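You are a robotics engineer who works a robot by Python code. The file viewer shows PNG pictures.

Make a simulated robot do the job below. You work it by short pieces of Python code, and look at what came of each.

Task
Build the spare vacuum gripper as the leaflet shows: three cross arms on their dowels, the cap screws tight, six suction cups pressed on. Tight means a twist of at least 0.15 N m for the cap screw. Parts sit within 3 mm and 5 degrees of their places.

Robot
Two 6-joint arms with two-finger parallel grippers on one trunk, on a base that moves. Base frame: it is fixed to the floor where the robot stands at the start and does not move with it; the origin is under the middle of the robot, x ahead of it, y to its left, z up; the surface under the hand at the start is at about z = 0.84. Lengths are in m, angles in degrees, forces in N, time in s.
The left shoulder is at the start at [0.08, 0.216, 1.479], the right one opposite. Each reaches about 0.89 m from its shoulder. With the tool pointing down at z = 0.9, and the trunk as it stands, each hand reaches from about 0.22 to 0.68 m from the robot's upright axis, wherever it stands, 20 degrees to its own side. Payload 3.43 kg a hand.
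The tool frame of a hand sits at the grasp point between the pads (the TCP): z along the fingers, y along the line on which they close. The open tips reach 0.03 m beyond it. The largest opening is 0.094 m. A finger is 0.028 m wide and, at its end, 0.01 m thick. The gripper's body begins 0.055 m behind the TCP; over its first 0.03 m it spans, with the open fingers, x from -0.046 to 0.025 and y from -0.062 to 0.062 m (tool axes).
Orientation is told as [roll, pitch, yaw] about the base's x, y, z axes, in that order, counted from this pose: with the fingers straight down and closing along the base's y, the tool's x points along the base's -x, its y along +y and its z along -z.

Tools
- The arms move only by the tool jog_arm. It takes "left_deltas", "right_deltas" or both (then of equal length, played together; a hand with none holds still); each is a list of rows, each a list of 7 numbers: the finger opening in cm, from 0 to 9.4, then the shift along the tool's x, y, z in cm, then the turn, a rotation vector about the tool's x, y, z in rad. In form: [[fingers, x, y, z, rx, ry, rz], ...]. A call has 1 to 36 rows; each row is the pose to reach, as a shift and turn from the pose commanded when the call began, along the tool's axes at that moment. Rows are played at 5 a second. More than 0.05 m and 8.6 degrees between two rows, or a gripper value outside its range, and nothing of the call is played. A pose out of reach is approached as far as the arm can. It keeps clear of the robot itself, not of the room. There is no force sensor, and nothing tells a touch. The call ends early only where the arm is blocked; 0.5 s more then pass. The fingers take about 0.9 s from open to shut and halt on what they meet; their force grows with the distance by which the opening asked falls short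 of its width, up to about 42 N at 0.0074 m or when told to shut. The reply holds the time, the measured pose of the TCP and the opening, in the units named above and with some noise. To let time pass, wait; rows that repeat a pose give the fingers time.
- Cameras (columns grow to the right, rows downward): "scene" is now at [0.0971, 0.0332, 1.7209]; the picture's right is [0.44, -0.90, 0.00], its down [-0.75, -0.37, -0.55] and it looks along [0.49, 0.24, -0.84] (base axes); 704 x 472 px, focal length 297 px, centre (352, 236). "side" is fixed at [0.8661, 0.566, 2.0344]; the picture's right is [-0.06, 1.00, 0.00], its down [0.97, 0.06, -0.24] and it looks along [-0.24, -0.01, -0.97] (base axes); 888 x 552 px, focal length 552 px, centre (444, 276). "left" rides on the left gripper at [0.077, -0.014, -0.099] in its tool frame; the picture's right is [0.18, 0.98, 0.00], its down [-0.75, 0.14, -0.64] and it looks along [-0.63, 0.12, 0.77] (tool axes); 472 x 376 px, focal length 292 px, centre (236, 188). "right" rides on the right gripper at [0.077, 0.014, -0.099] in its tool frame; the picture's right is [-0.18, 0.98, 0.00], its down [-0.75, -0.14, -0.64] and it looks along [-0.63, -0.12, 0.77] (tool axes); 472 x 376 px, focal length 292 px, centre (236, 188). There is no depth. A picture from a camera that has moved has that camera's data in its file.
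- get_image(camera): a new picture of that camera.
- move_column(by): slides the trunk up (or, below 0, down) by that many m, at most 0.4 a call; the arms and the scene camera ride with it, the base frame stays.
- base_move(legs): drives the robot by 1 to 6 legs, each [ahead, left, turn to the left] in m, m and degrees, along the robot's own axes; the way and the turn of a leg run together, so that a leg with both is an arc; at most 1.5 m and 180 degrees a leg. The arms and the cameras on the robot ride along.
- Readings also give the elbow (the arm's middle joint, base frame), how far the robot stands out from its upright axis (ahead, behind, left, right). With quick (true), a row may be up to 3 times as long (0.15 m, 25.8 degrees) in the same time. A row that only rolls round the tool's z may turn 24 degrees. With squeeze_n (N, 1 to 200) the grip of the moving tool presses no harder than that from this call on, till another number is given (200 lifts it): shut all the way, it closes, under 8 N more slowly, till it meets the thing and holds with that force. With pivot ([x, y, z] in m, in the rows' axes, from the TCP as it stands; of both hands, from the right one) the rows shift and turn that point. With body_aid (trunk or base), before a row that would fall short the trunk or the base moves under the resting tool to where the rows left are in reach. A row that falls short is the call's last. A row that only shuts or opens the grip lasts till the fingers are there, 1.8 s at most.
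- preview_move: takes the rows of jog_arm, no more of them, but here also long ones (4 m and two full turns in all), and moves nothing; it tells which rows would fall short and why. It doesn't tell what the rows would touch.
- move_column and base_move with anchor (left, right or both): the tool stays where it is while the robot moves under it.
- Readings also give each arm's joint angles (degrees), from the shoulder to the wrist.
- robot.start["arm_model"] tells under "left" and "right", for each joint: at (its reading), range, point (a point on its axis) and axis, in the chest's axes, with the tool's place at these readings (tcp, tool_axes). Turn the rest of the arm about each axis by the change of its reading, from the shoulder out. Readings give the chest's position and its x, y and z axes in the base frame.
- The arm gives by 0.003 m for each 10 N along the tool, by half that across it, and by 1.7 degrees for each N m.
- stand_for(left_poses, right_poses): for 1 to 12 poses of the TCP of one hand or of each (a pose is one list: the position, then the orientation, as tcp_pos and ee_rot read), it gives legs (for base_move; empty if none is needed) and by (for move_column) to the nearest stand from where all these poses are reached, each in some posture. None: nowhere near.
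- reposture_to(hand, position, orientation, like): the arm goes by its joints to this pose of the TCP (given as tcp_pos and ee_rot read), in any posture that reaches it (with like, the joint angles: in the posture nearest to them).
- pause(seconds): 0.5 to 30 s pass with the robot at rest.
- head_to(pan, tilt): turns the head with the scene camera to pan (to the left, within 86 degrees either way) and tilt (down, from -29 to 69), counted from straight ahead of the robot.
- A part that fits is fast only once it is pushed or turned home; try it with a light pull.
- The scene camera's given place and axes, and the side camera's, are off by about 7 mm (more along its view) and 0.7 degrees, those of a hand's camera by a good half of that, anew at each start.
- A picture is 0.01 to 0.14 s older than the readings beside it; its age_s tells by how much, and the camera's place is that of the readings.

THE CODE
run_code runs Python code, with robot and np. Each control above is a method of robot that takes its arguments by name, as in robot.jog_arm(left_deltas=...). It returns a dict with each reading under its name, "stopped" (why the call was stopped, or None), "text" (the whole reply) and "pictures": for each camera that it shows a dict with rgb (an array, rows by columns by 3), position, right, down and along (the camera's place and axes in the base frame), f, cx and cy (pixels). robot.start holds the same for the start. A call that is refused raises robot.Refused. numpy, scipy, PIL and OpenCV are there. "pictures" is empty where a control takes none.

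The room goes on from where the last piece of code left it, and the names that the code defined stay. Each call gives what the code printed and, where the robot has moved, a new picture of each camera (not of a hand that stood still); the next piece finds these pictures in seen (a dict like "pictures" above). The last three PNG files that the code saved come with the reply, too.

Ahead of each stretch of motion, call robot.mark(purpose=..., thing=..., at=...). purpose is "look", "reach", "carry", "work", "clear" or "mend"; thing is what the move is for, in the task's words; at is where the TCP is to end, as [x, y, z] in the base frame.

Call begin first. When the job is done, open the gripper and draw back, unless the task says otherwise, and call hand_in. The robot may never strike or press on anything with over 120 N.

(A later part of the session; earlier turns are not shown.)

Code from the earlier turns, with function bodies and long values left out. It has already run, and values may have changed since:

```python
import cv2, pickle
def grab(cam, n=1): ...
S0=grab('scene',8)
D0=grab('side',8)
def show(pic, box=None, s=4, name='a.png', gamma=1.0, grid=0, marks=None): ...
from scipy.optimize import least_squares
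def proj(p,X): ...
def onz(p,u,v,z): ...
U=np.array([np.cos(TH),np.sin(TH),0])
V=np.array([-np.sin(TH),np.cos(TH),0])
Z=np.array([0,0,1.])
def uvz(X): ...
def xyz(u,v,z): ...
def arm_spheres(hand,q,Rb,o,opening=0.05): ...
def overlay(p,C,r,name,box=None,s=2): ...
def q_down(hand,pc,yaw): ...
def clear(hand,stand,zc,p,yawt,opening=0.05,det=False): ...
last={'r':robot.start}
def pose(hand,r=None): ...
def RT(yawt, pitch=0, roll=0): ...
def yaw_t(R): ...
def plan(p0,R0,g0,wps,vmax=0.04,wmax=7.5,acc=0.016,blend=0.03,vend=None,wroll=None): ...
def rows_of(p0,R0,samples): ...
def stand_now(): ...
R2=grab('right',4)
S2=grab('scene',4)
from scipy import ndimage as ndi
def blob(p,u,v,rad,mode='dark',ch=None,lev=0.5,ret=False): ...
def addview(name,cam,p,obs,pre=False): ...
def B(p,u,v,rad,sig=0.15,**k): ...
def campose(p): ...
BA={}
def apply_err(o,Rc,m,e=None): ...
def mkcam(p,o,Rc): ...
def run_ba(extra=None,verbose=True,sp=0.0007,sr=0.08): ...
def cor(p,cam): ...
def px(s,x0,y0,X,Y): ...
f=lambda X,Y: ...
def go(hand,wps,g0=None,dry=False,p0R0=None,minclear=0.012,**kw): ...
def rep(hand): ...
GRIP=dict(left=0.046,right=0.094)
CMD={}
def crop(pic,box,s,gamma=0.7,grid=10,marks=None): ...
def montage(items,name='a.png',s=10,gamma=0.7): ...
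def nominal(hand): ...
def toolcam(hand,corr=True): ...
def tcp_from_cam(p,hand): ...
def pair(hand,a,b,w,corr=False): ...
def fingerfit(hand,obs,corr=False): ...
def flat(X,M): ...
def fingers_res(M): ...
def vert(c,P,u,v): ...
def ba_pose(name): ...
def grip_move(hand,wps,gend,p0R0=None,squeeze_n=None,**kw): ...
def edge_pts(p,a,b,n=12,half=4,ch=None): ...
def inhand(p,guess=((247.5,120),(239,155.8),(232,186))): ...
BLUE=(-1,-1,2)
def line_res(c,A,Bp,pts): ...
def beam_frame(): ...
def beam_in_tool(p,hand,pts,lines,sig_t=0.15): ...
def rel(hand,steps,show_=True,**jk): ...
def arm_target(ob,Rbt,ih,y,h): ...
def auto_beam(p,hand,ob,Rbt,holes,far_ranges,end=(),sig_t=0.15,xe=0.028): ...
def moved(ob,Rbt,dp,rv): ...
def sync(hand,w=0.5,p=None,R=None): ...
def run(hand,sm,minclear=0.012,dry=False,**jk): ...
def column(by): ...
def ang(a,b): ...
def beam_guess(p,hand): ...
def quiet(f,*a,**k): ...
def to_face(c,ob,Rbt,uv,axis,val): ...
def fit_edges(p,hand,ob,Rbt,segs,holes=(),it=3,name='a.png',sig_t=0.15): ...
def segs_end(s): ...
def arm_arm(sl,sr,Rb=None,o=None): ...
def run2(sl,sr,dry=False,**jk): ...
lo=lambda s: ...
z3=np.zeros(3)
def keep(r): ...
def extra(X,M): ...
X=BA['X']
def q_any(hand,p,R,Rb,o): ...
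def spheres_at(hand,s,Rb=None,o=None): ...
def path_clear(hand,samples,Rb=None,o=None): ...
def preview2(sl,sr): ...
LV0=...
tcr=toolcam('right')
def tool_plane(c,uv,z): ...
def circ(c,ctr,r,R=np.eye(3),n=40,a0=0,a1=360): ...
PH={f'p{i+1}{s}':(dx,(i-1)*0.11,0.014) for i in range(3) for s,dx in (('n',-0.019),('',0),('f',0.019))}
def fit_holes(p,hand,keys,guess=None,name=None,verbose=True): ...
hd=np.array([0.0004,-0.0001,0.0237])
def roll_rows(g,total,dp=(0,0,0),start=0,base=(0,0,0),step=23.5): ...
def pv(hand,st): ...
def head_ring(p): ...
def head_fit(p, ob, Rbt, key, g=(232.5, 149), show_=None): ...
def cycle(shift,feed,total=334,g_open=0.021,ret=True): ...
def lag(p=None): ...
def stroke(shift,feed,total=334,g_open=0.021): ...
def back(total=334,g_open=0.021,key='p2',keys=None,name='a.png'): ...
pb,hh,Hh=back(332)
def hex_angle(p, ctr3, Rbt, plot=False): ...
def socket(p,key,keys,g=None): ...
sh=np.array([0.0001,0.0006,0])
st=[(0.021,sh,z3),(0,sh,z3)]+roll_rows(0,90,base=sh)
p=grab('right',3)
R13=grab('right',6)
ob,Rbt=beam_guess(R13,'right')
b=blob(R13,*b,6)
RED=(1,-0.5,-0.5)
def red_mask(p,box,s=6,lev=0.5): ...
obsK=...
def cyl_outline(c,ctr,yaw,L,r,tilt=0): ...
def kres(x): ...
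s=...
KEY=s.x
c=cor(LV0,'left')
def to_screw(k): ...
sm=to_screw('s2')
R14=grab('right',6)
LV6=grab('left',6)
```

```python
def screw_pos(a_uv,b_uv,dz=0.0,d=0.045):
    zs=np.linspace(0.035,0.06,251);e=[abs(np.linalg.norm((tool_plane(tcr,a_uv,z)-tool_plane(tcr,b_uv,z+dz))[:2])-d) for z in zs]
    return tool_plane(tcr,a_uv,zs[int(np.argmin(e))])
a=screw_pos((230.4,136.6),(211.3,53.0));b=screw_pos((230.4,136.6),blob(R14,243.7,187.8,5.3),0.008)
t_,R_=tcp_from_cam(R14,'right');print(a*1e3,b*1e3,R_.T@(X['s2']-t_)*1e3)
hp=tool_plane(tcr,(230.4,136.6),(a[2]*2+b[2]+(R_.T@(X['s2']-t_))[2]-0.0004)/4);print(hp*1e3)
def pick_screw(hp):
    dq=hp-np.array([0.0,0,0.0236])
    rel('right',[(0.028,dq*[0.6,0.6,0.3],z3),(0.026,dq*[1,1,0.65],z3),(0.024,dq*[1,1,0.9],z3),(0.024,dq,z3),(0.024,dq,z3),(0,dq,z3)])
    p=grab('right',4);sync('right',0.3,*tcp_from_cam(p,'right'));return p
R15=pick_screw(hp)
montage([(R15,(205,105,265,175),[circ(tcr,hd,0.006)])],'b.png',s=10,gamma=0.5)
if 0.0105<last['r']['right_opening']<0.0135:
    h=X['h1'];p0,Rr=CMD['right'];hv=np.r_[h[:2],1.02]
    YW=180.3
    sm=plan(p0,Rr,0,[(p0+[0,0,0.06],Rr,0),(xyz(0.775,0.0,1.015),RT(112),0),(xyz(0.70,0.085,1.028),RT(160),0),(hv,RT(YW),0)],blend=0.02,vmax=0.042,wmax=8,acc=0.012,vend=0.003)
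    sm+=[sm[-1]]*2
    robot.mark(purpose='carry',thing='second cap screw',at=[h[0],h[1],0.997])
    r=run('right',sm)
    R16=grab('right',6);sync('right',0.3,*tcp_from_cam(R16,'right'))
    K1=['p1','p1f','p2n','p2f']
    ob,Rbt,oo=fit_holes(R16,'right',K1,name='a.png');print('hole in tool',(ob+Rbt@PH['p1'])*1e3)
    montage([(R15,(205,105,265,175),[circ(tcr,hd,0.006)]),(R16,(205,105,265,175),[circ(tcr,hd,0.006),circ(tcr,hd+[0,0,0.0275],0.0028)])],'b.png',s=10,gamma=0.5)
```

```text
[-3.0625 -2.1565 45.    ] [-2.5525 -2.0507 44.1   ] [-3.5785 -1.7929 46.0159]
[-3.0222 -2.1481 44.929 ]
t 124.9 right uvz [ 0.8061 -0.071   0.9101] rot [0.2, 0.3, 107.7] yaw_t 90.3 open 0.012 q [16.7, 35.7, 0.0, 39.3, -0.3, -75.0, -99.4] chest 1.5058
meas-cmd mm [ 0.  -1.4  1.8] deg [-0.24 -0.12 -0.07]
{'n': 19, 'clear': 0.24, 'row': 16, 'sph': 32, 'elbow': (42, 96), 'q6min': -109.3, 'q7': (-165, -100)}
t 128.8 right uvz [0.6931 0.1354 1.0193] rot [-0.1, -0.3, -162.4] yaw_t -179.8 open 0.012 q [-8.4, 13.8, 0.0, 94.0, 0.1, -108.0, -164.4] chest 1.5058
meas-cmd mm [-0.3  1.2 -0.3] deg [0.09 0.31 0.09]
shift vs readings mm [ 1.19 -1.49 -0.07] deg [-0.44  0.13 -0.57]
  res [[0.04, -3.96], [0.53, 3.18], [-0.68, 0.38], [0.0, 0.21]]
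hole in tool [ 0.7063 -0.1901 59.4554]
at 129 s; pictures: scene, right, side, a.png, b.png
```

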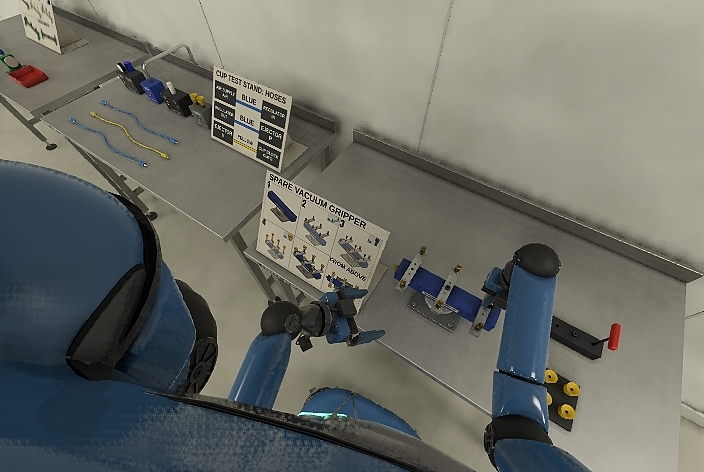

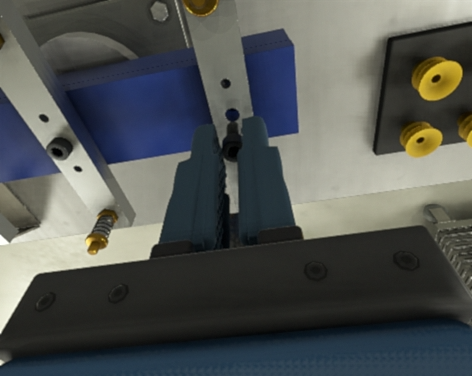

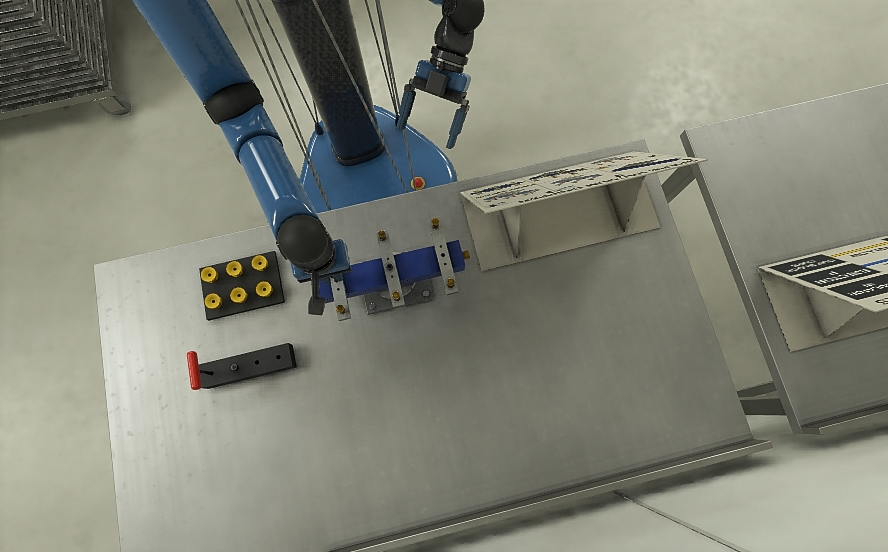

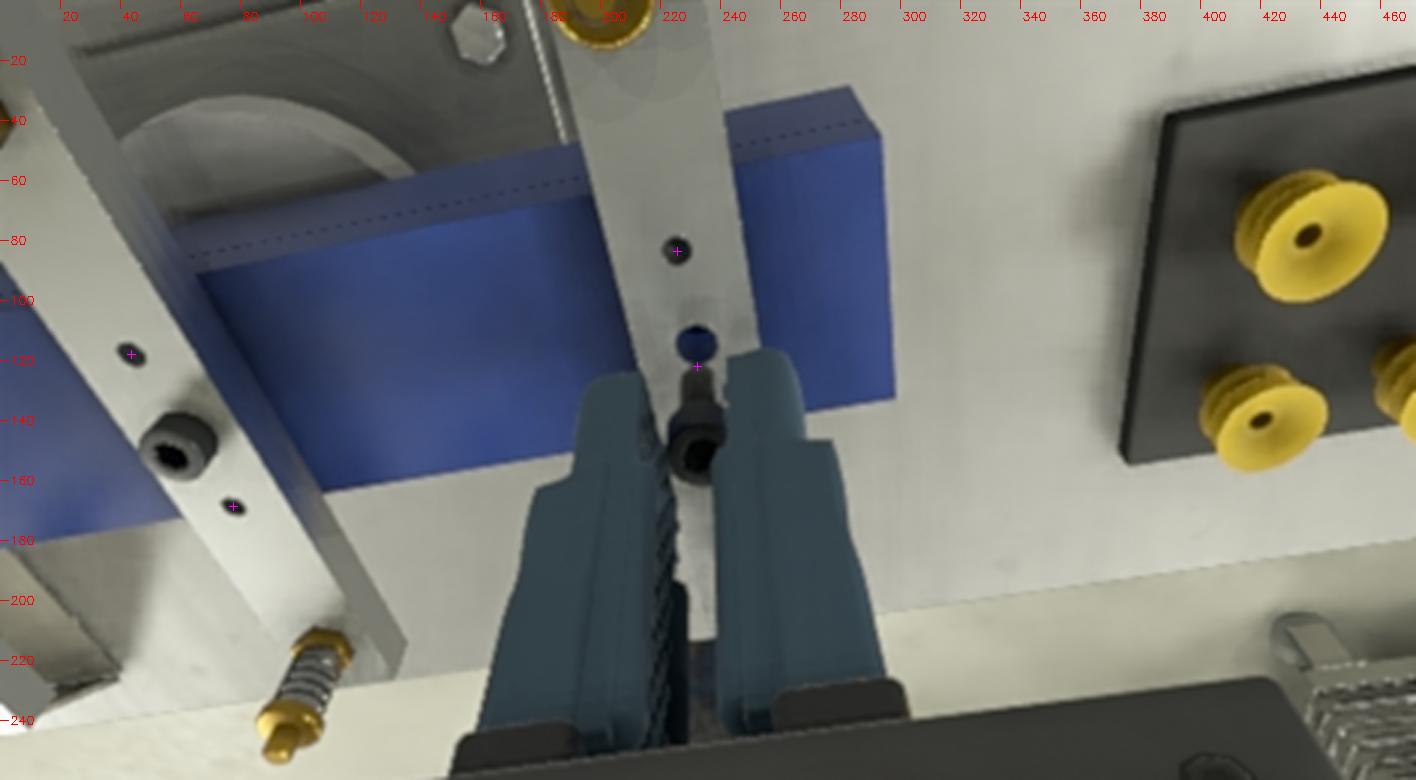

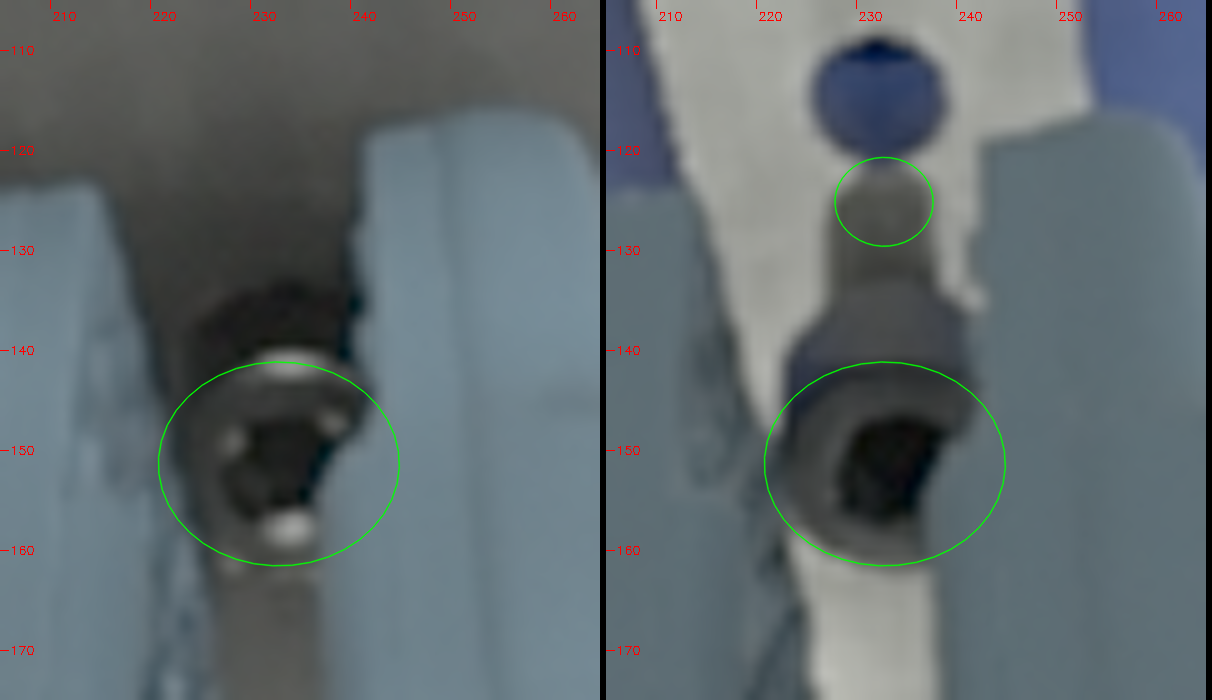

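```python
def segsR(s):
    return [((-0.028,s*0.065,0),(-0.028,s*0.03,0),BLUE,0.15),((-0.024,s*0.15,0),(0.024,s*0.15,0),BLUE,0.15),((0.028,s*0.147,-0.04),(0.028,s*0.137,-0.04),BLUE,0.35),((0.028,s*0.08,-0.04),(0.028,s*0.058,-0.04),BLUE,0.35)]
HH=lambda ks:[(PH[k],0.0043 if len(k)==2 else 0.0028,0.25) for k in ks]
ob,Rbt=fit_edges(R16,'right',*beam_guess(R16,'right'),segsR(-1),HH(['p1f','p2n','p2f']),it=4)
Hh=ob+Rbt@PH['p1'];print('hole in tool',Hh*1e3,proj(tcr,Hh))
```

```text
shift vs readings mm [ 1.34 -1.43  0.18] deg [ 0.02 -0.03  0.07]
  res [[0.03, 0.08], [-0.05, -0.1], [0.0, -0.1], [0.0, 0.02, 0.13], [0.05, -0.0, 0.06], [-0.19, -0.21, -0.29], [0.11, 0.25, 0.28]]
hole in tool [ 2.0391 -0.0034 60.5984] [232.4157 115.1325]
at 129 s; pictures: a.png
```

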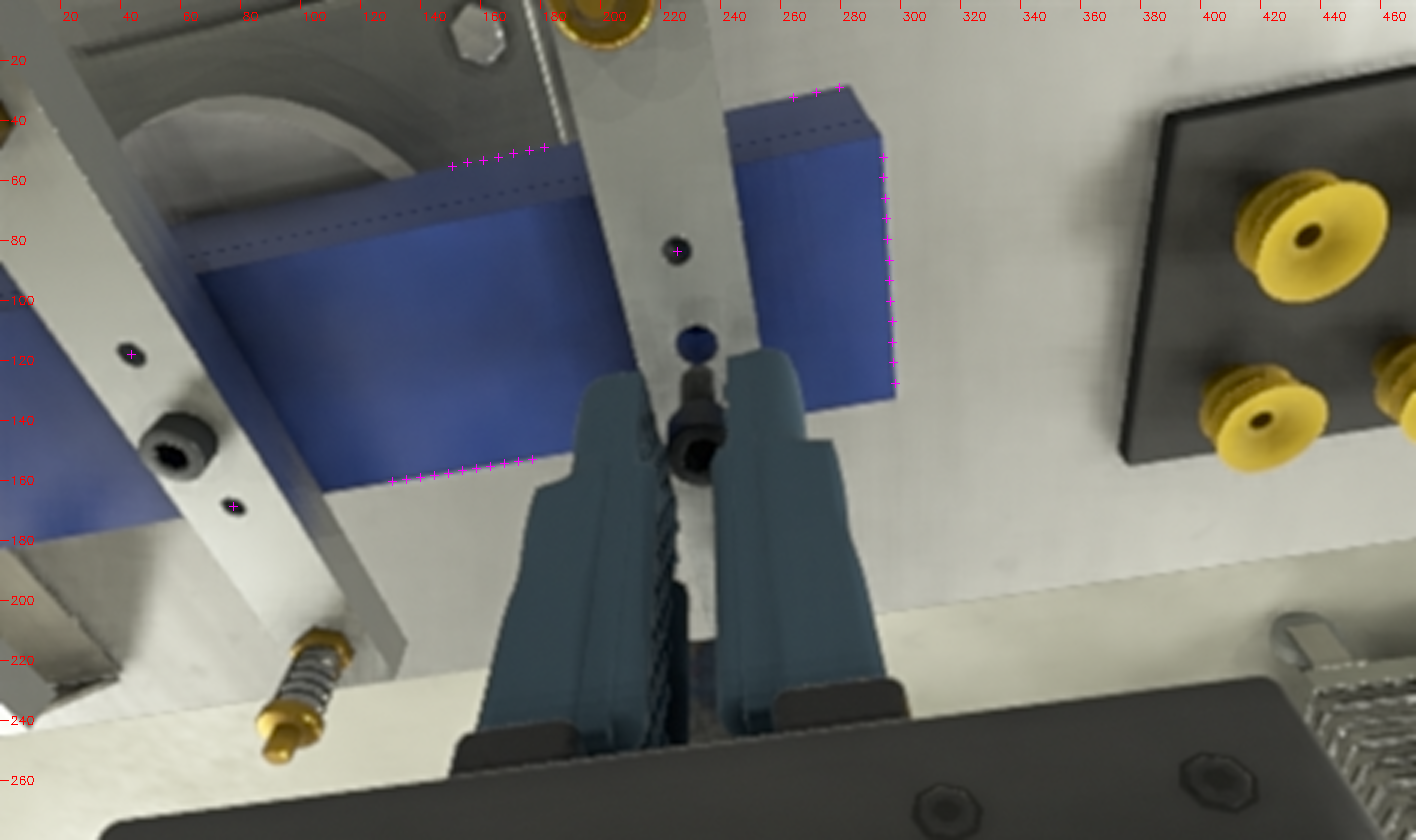

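```python
def insert_screw(dq):
    rel('right',[(0,dq*[min(1,f*5),min(1,f*5),f],z3) for f in (0.12,0.28,0.5,0.72,0.9,1,1)])
    return grab('right',4)
R17=insert_screw(np.array([0.0016,0.0,0.0248]))
SG1R=segsR(-1);SG1R[0]=((-0.028,-0.06,0),(-0.028,-0.03,0),BLUE,0.15)
ob,Rbt=fit_edges(R17,'right',*beam_guess(R17,'right'),SG1R,HH(['p2n','p2f']),it=4)
Hh=ob+Rbt@PH['p1'];print('hole in tool',Hh*1e3)
if abs(Hh[2]-0.0375)<0.0015 and np.linalg.norm(Hh[:2])<0.0015:
    robot.mark(purpose='work',thing='second cap screw',at=list(pose('right')[0]-[0,0,0.005]))
    q7=last['r']['right_joint angles'][6];tot=167-q7
    st=roll_rows(0,tot,(0,0,0.001))
    up=np.array([0,0,0.001-0.002])
    st+=[(0,up,st[-1][2]),(0.021,up,st[-1][2])]+roll_rows(0.021,-334,start=tot,base=up)
    print(len(st));rel('right',st)
    R18=grab('right',4)
    SG1B=[((-0.028,-0.06,0),(-0.028,-0.03,0),BLUE,0.15),((-0.02,-0.15,0),(0.024,-0.15,0),BLUE,0.15)]+SG1R[2:]
    ob,Rbt=fit_edges(R18,'right',*beam_guess(R18,'right'),SG1B,HH(['p2n','p2f','p1n']),it=4)
    hh,Hh=head_fit(R18,ob,Rbt,'p1',g=proj(tcr,ob+Rbt@(np.array(PH['p1'])+[0,0,0.012])),show_='b.png')
```

```text
t 130.7 right uvz [0.7035 0.1371 1.0056] rot [0.0, 1.2, -162.4] yaw_t -179.8 open 0.012 q [-8.4, 13.9, 0.0, 91.3, -0.3, -103.9, -164.4] chest 1.506
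shift vs readings mm [ 2.49 -1.09  0.72] deg [ 0.02 -0.07 -0.08]
  res [[-0.01, -0.07], [-0.02, -0.12], [0.25, 0.03, 0.12], [0.03, 0.0, -0.02], [-0.15, -0.16, -0.18], [0.31, 0.24, 0.29]]
hole in tool [-8.4921  0.9598 46.6674]
at 131 s; pictures: scene, right, side, a.png
```

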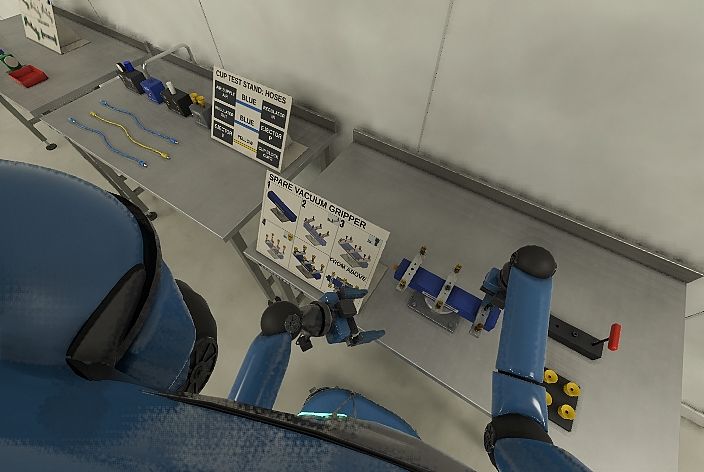

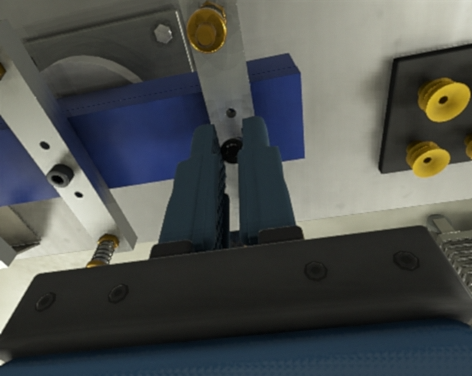

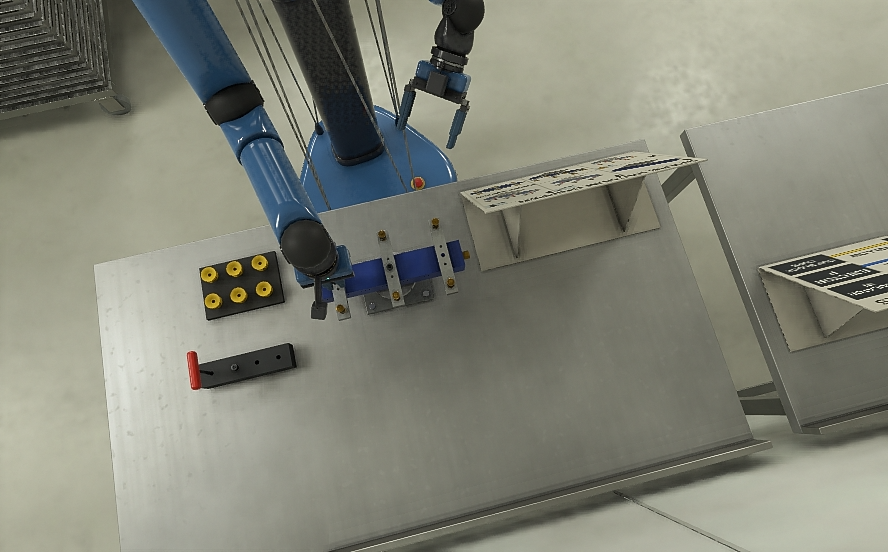

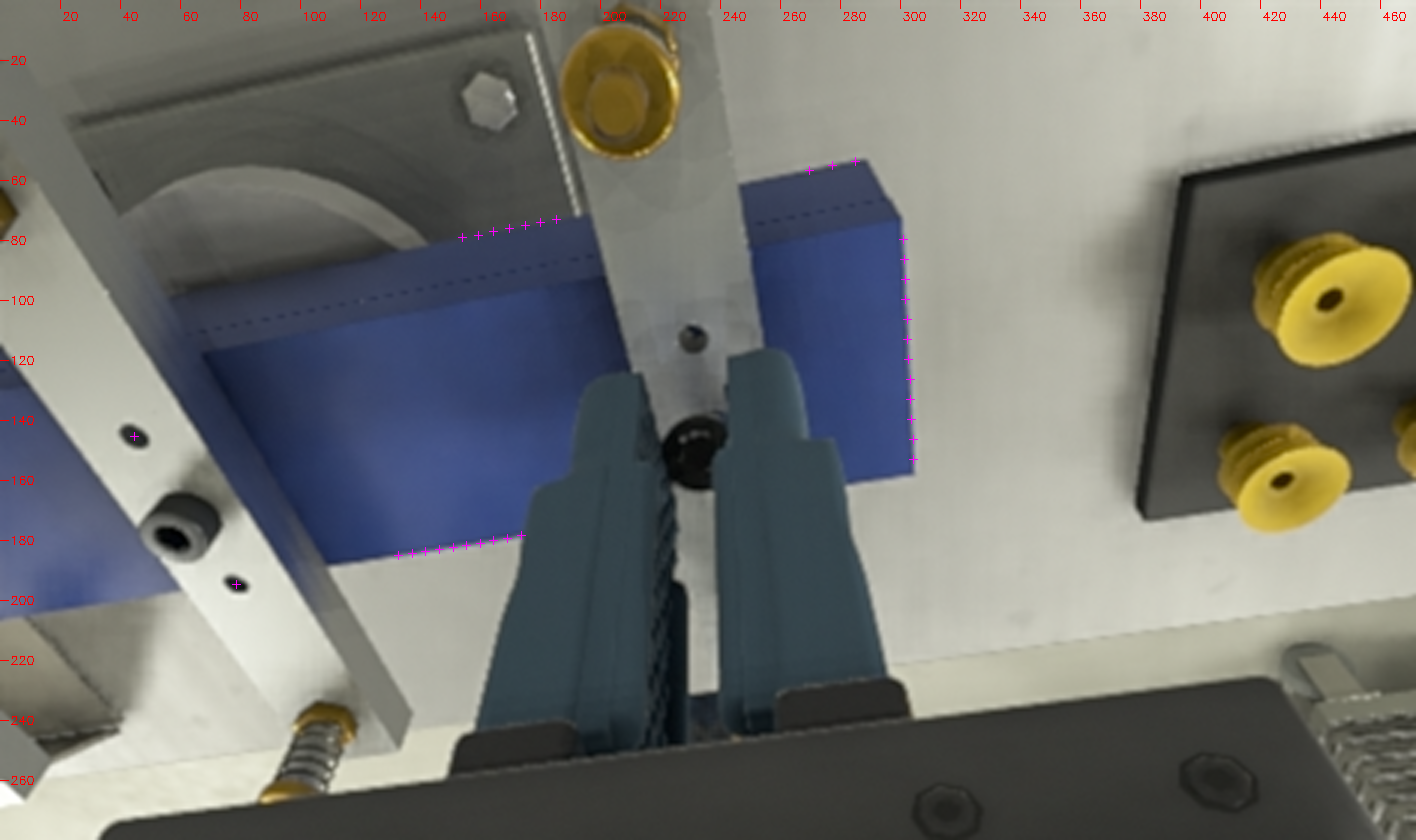

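```python
print(last['r']['text'])
R17=grab('right',8);LV7=grab('left',10)
print('beam z in tool',Rbt[:,2])
montage([(R17,(205,105,265,175),[circ(tcr,Hh,0.0043),circ(tcr,hd,0.006)])],'a.png',s=14,gamma=0.45)
cl=cor(LV7,'left')
montage([(LV7,(160,80,205,130)),(LV6,(160,80,205,130))],'b.png',s=16,gamma=0.7)
print(uvz(CMD['right'][0]),uvz(tcp_from_cam(R17,'right')[0]))
```

```text
clock: 130.7
left_tcp_pos: [0.3297, 0.5046, 1.0747]
left_ee_rot: [0.3, -52.2, -18.8]
left_opening: 0.0925
left_joint angles: [9.3, -39.1, 0.0, 135.8, 43.3, -66.1, -59.8]
left_elbow: [-0.0909, 0.3775, 1.198]
right_tcp_pos: [0.6303, 0.3412, 1.0056]
right_ee_rot: [0.0, 1.2, -162.4]
right_opening: 0.012
right_joint angles: [-8.4, 13.9, 0.0, 91.3, -0.3, -103.9, -164.4]
right_elbow: [0.3633, 0.1664, 1.1642]
right joints allow a turn about the tool's z of: [330.0, 0.0]
trunk travel left (down, up): [-0.838, 0.002]
robot x, y, heading: [0.0938, 0.2577, 24.7]
stands out: [0.619, 0.407, 0.358, 0.316]
chest position: [0.0965, 0.2602, 1.506]
chest axes: [[0.9075, 0.4201, -0.0005], [-0.4201, 0.9075, 0.0], [0.0005, 0.0002, 1.0]]
head pan, tilt: [26.4, 56.9]
beam z in tool [ 0.0216 -0.0002 -0.9998]
[0.696  0.1355 0.9951] [0.7043 0.1371 1.0055]
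at 131 s; pictures: a.png, b.png
```

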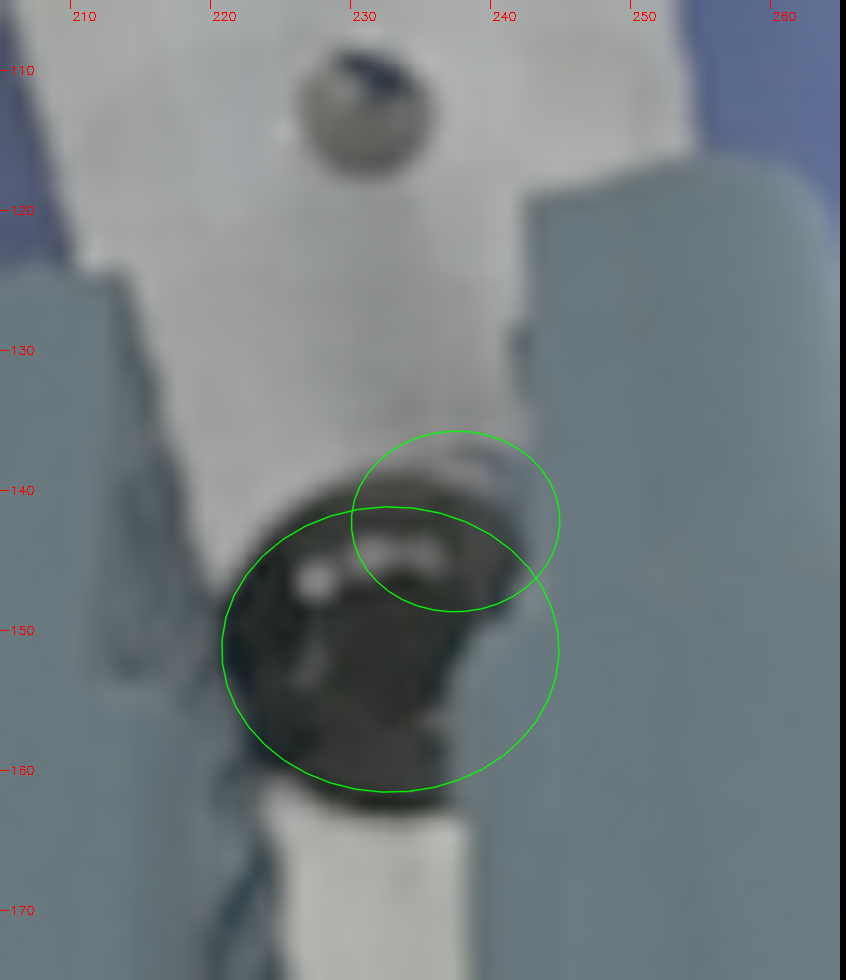

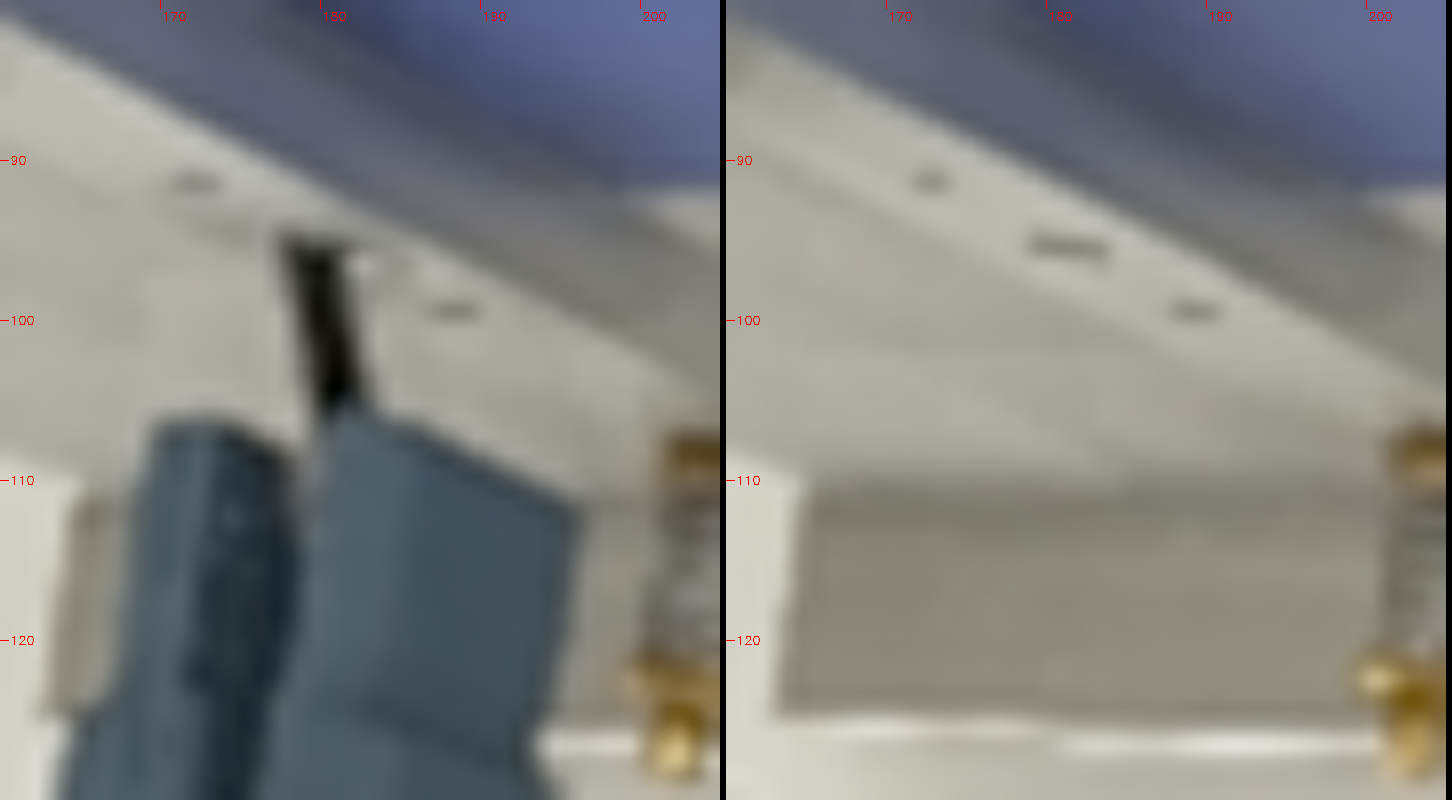

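```python
robot.mark(purpose='mend',thing='second cap screw, tilted in the fingers',at=list(np.r_[X['h1'][:2],1.0]))
dq=np.array([0.012,0.0,-0.0135])
r=rel('right',[(0,dq*f,z3) for f in (0.35,0.7,0.92,1,1,1)])
R18=grab('right',8);LV8=grab('left',10)
ob,Rbt=fit_edges(R18,'right',*beam_guess(R18,'right'),SG1R,HH(['p2n','p2f']),it=4,name=None)
Hh=ob+Rbt@PH['p1'];print('hole in tool',Hh*1e3,Rbt[:,2])
montage([(R18,(205,105,265,175),[circ(tcr,Hh,0.0043),circ(tcr,hd,0.006)])],'a.png',s=14,gamma=0.45)
montage([(LV8,(160,80,205,130))],'b.png',s=16,gamma=0.7)
```

```text
t 131.9 right uvz [0.708  0.1359 1.0097] rot [0.0, -0.1, -162.4] yaw_t -179.8 open 0.0115 q [-7.9, 15.6, 0.0, 89.6, 0.1, -105.3, -164.9] chest 1.5066
shift vs readings mm [-0.11 -0.16 -0.16] deg [ 0.02 -0.07 -0.02]
  res [[-0.05, -0.06], [0.01, -0.11], [0.38, 0.02, 0.07], [-0.08, -0.0, 0.09], [-0.12, -0.15, -0.11], [0.25, 0.24, 0.38]]
hole in tool [-11.968   -0.1383  50.6186] [-0.0043  0.0008 -1.    ]
at 132 s; pictures: scene, right, side, a.png, b.png
```

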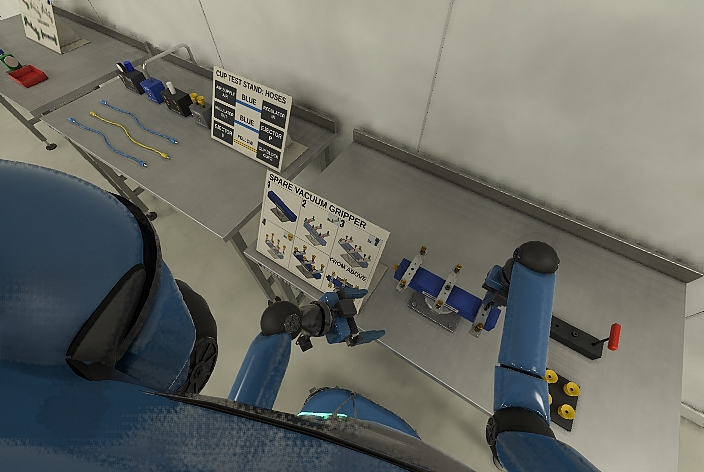

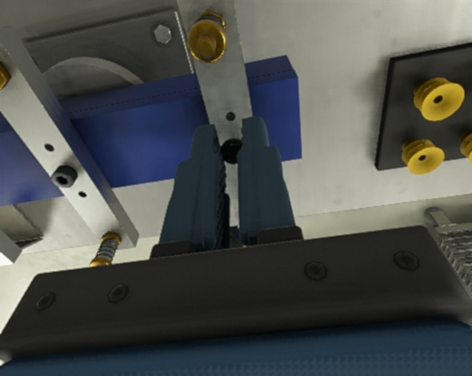

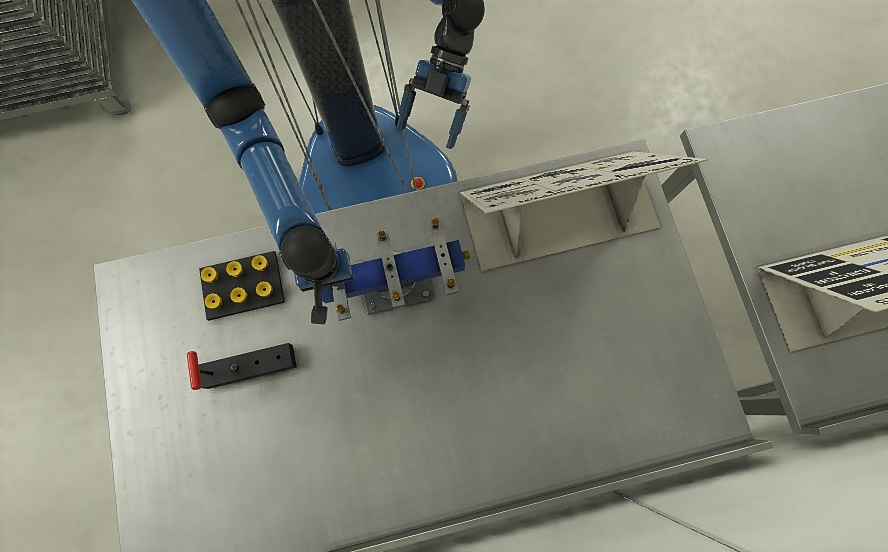

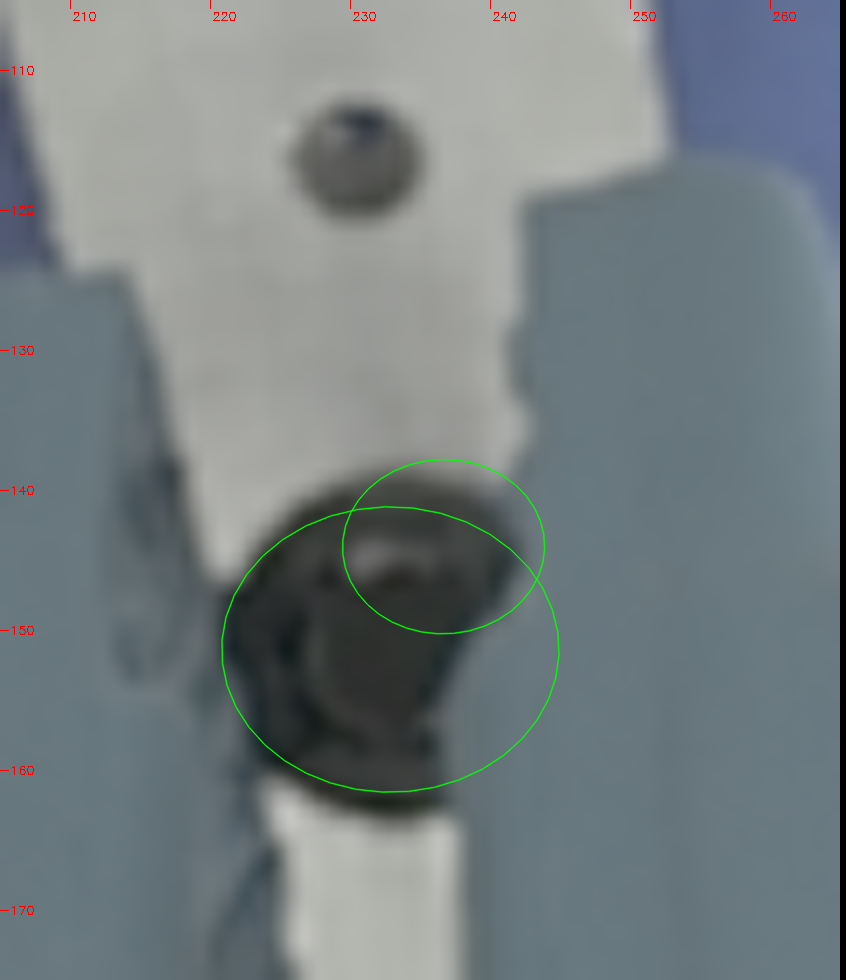

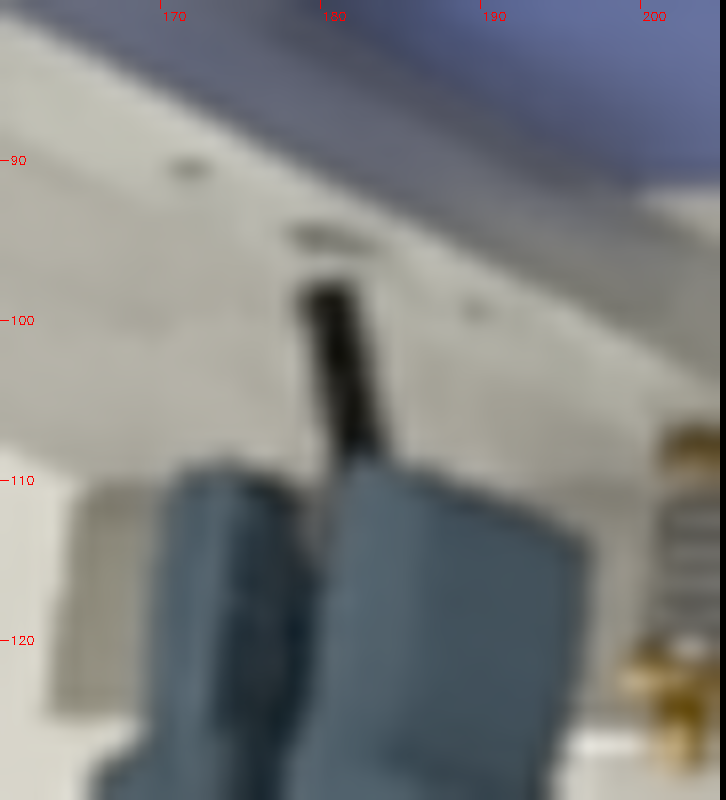

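```python
ob_w,Rb_w=beam_frame()
def vis_pose(ob,Rbt):
    R=Rb_w@Rbt.T;return ob_w-R@ob,R
pv_,Rv_=vis_pose(ob,Rbt);sync('right',0.8,pv_,Rv_)
bp=lambda x,y,z: ob_w+Rb_w@np.array([x,y,z])
p0,Rr=CMD['right']
y=-0.058
sm=plan(p0,Rr,0,[(bp(0.018,-0.075,0.069),Rr,0),(bp(0.049,y,0.062),Rr,0),(bp(0.049,y,0.0358),Rr,0)],blend=0.008,vmax=0.022,acc=0.01,vend=0.005)
sm+=plan(sm[-1][0],Rr,0,[(bp(0.0312,y,0.0358),Rr,0)],vmax=0.005,acc=0.004,vend=0.002);sm+=[sm[-1]]
robot.mark(purpose='mend',thing='second cap screw, righted against the beam',at=list(sm[-1][0]))
r=run('right',sm)
R19=grab('right',8)
SGm=[((-0.028,-0.092,0),(-0.028,-0.088,0),BLUE,0.3),((0.028,-0.09,-0.04),(0.028,-0.03,-0.04),BLUE,0.3)]
ob,Rbt,oo=fit_holes(R19,'right',['p1n','p1','p1f','p2n','p2f'],name='a.png')
print('tcp in beam',Rbt.T@(-ob)*1e3)
montage([(R19,(205,105,265,175),[circ(tcr,hd,0.006),circ(tcr,hd+[0,0,0.0275],0.0028)]),(R16,(205,105,265,175),[circ(tcr,hd,0.006),circ(tcr,hd+[0,0,0.0275],0.0028)])],'b.png',s=12,gamma=0.45)
```

```text
meas-cmd mm [-1.3 -0.5  1.3] deg [-0.14  0.16 -0.03]
{'n': 13, 'clear': 0.188, 'row': 11, 'sph': 31, 'elbow': (72, 89), 'q6min': -105.1, 'q7': (-164, -160)}
t 134.6 right uvz [0.7279 0.1886 0.9822] rot [-0.2, 0.5, -162.3] yaw_t -179.7 open 0.0117 q [-13.4, 20.7, 0.0, 77.2, -0.1, -97.4, -159.5] chest 1.5067
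shift vs readings mm [-2.76  0.4   2.32] deg [-0.45  0.11  1.19]
  res [[1.06, -0.7], [0.38, -0.32], [-0.44, -0.15], [-5.19, -1.53], [3.63, 2.49]]
tcp in beam [ 35.2339 -58.1842  38.8577]
at 135 s; pictures: scene, right, side, a.png, b.png
```

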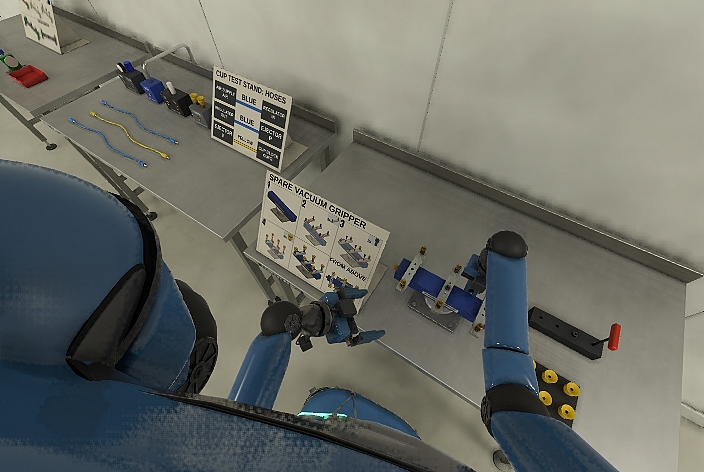

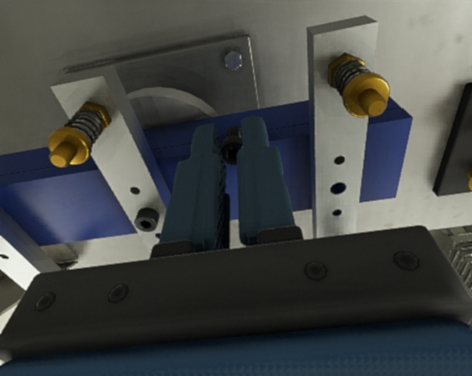

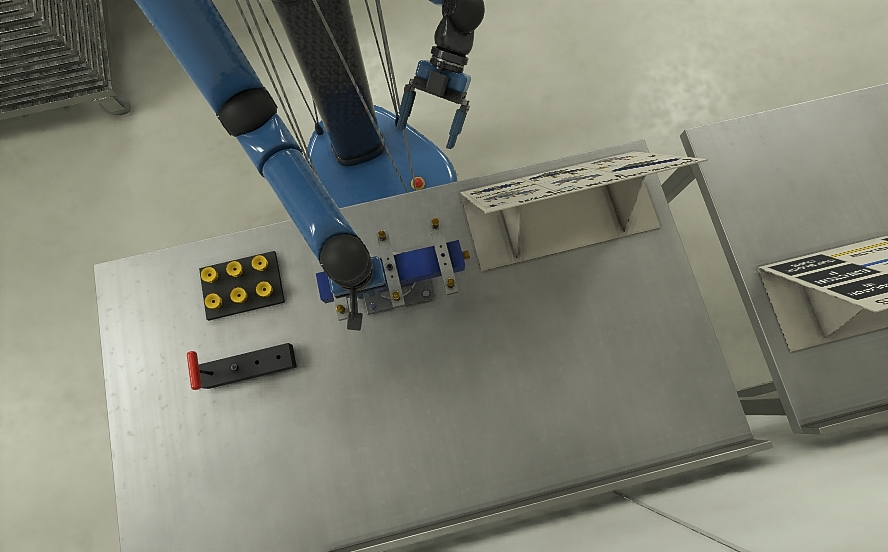

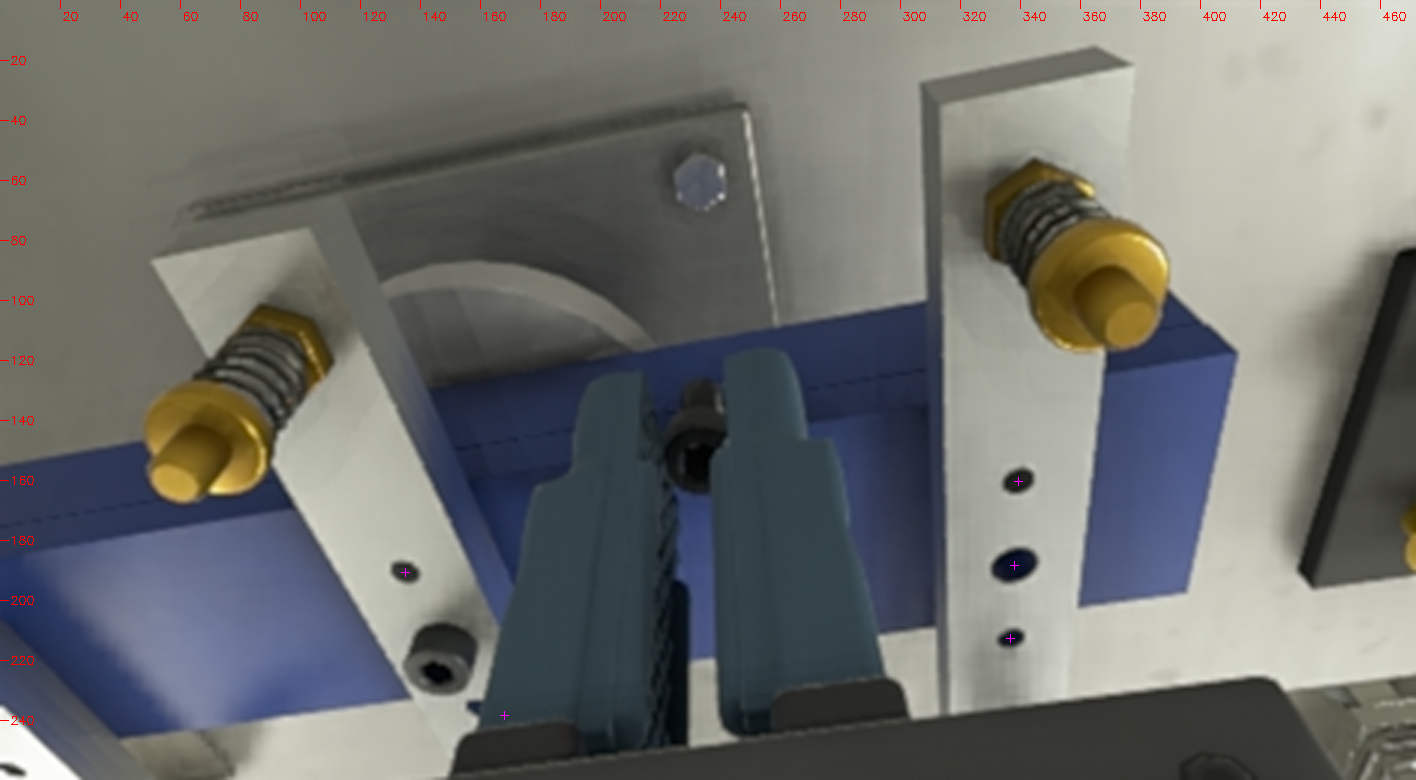

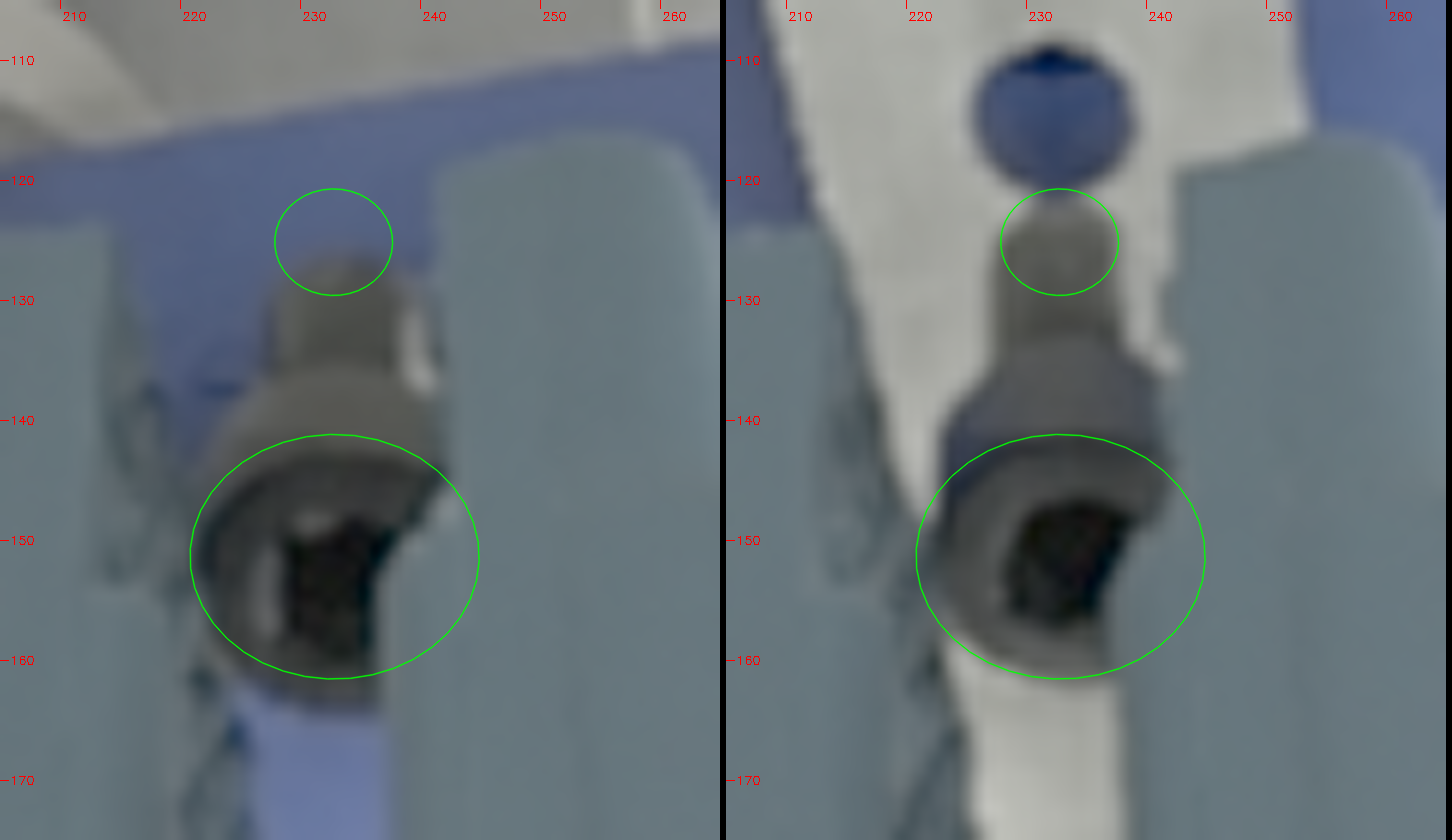

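```python
ob,Rbt,oo=fit_holes(R19,'right',['p1n','p1','p1f','p2f'])
print('tcp in beam',Rbt.T@(-ob)*1e3,'face x in tool at z=50',[(ob+Rbt@[0.028,y,z_])*1e3 for z_ in (0,-0.014)])
r=rel('right',[(0,np.array([-0.0018,0,0])*f,z3) for f in (0.6,1,1,1)])
R20=grab('right',8)
ob,Rbt,oo=fit_holes(R20,'right',['p1n','p1','p1f','p2f'])
print('tcp in beam',Rbt.T@(-ob)*1e3,[(ob+Rbt@[0.028,y,z_])*1e3 for z_ in (0,-0.014)])
montage([(R20,(205,105,265,175),[circ(tcr,hd,0.006),circ(tcr,hd+[0,0,0.0275],0.0028)]),(R16,(205,105,265,175),[circ(tcr,hd,0.006),circ(tcr,hd+[0,0,0.0275],0.0028)])],'b.png',s=12,gamma=0.45)
```

```text
shift vs readings mm [ 0.81 -0.28  0.39] deg [-0.04  0.02 -0.23]
  res [[-0.13, -0.07], [-0.01, 0.08], [0.11, -0.09], [0.01, 0.08]]
tcp in beam [ 33.1698 -57.7087  37.2498] face x in tool at z=50 [array([-5.4719,  0.371 , 37.2059]), array([-5.5852,  0.4066, 51.2054])]
t 135.5 right uvz [0.7264 0.1872 0.9812] rot [-0.3, 0.4, -162.3] yaw_t -179.7 open 0.0116 q [-13.4, 20.4, 0.0, 77.7, 0.0, -97.6, -159.4] chest 1.5055
shift vs readings mm [ 1.67 -1.2   0.41] deg [-0.04  0.02 -0.24]
  res [[-0.06, -0.07], [-0.06, 0.04], [0.11, -0.03], [0.01, 0.07]]
tcp in beam [ 31.5779 -57.8197  36.671 ] [array([-3.8379,  0.3205, 36.6437]), array([-3.937 ,  0.3781, 50.6433])]
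at 136 s; pictures: scene, side, b.png
```

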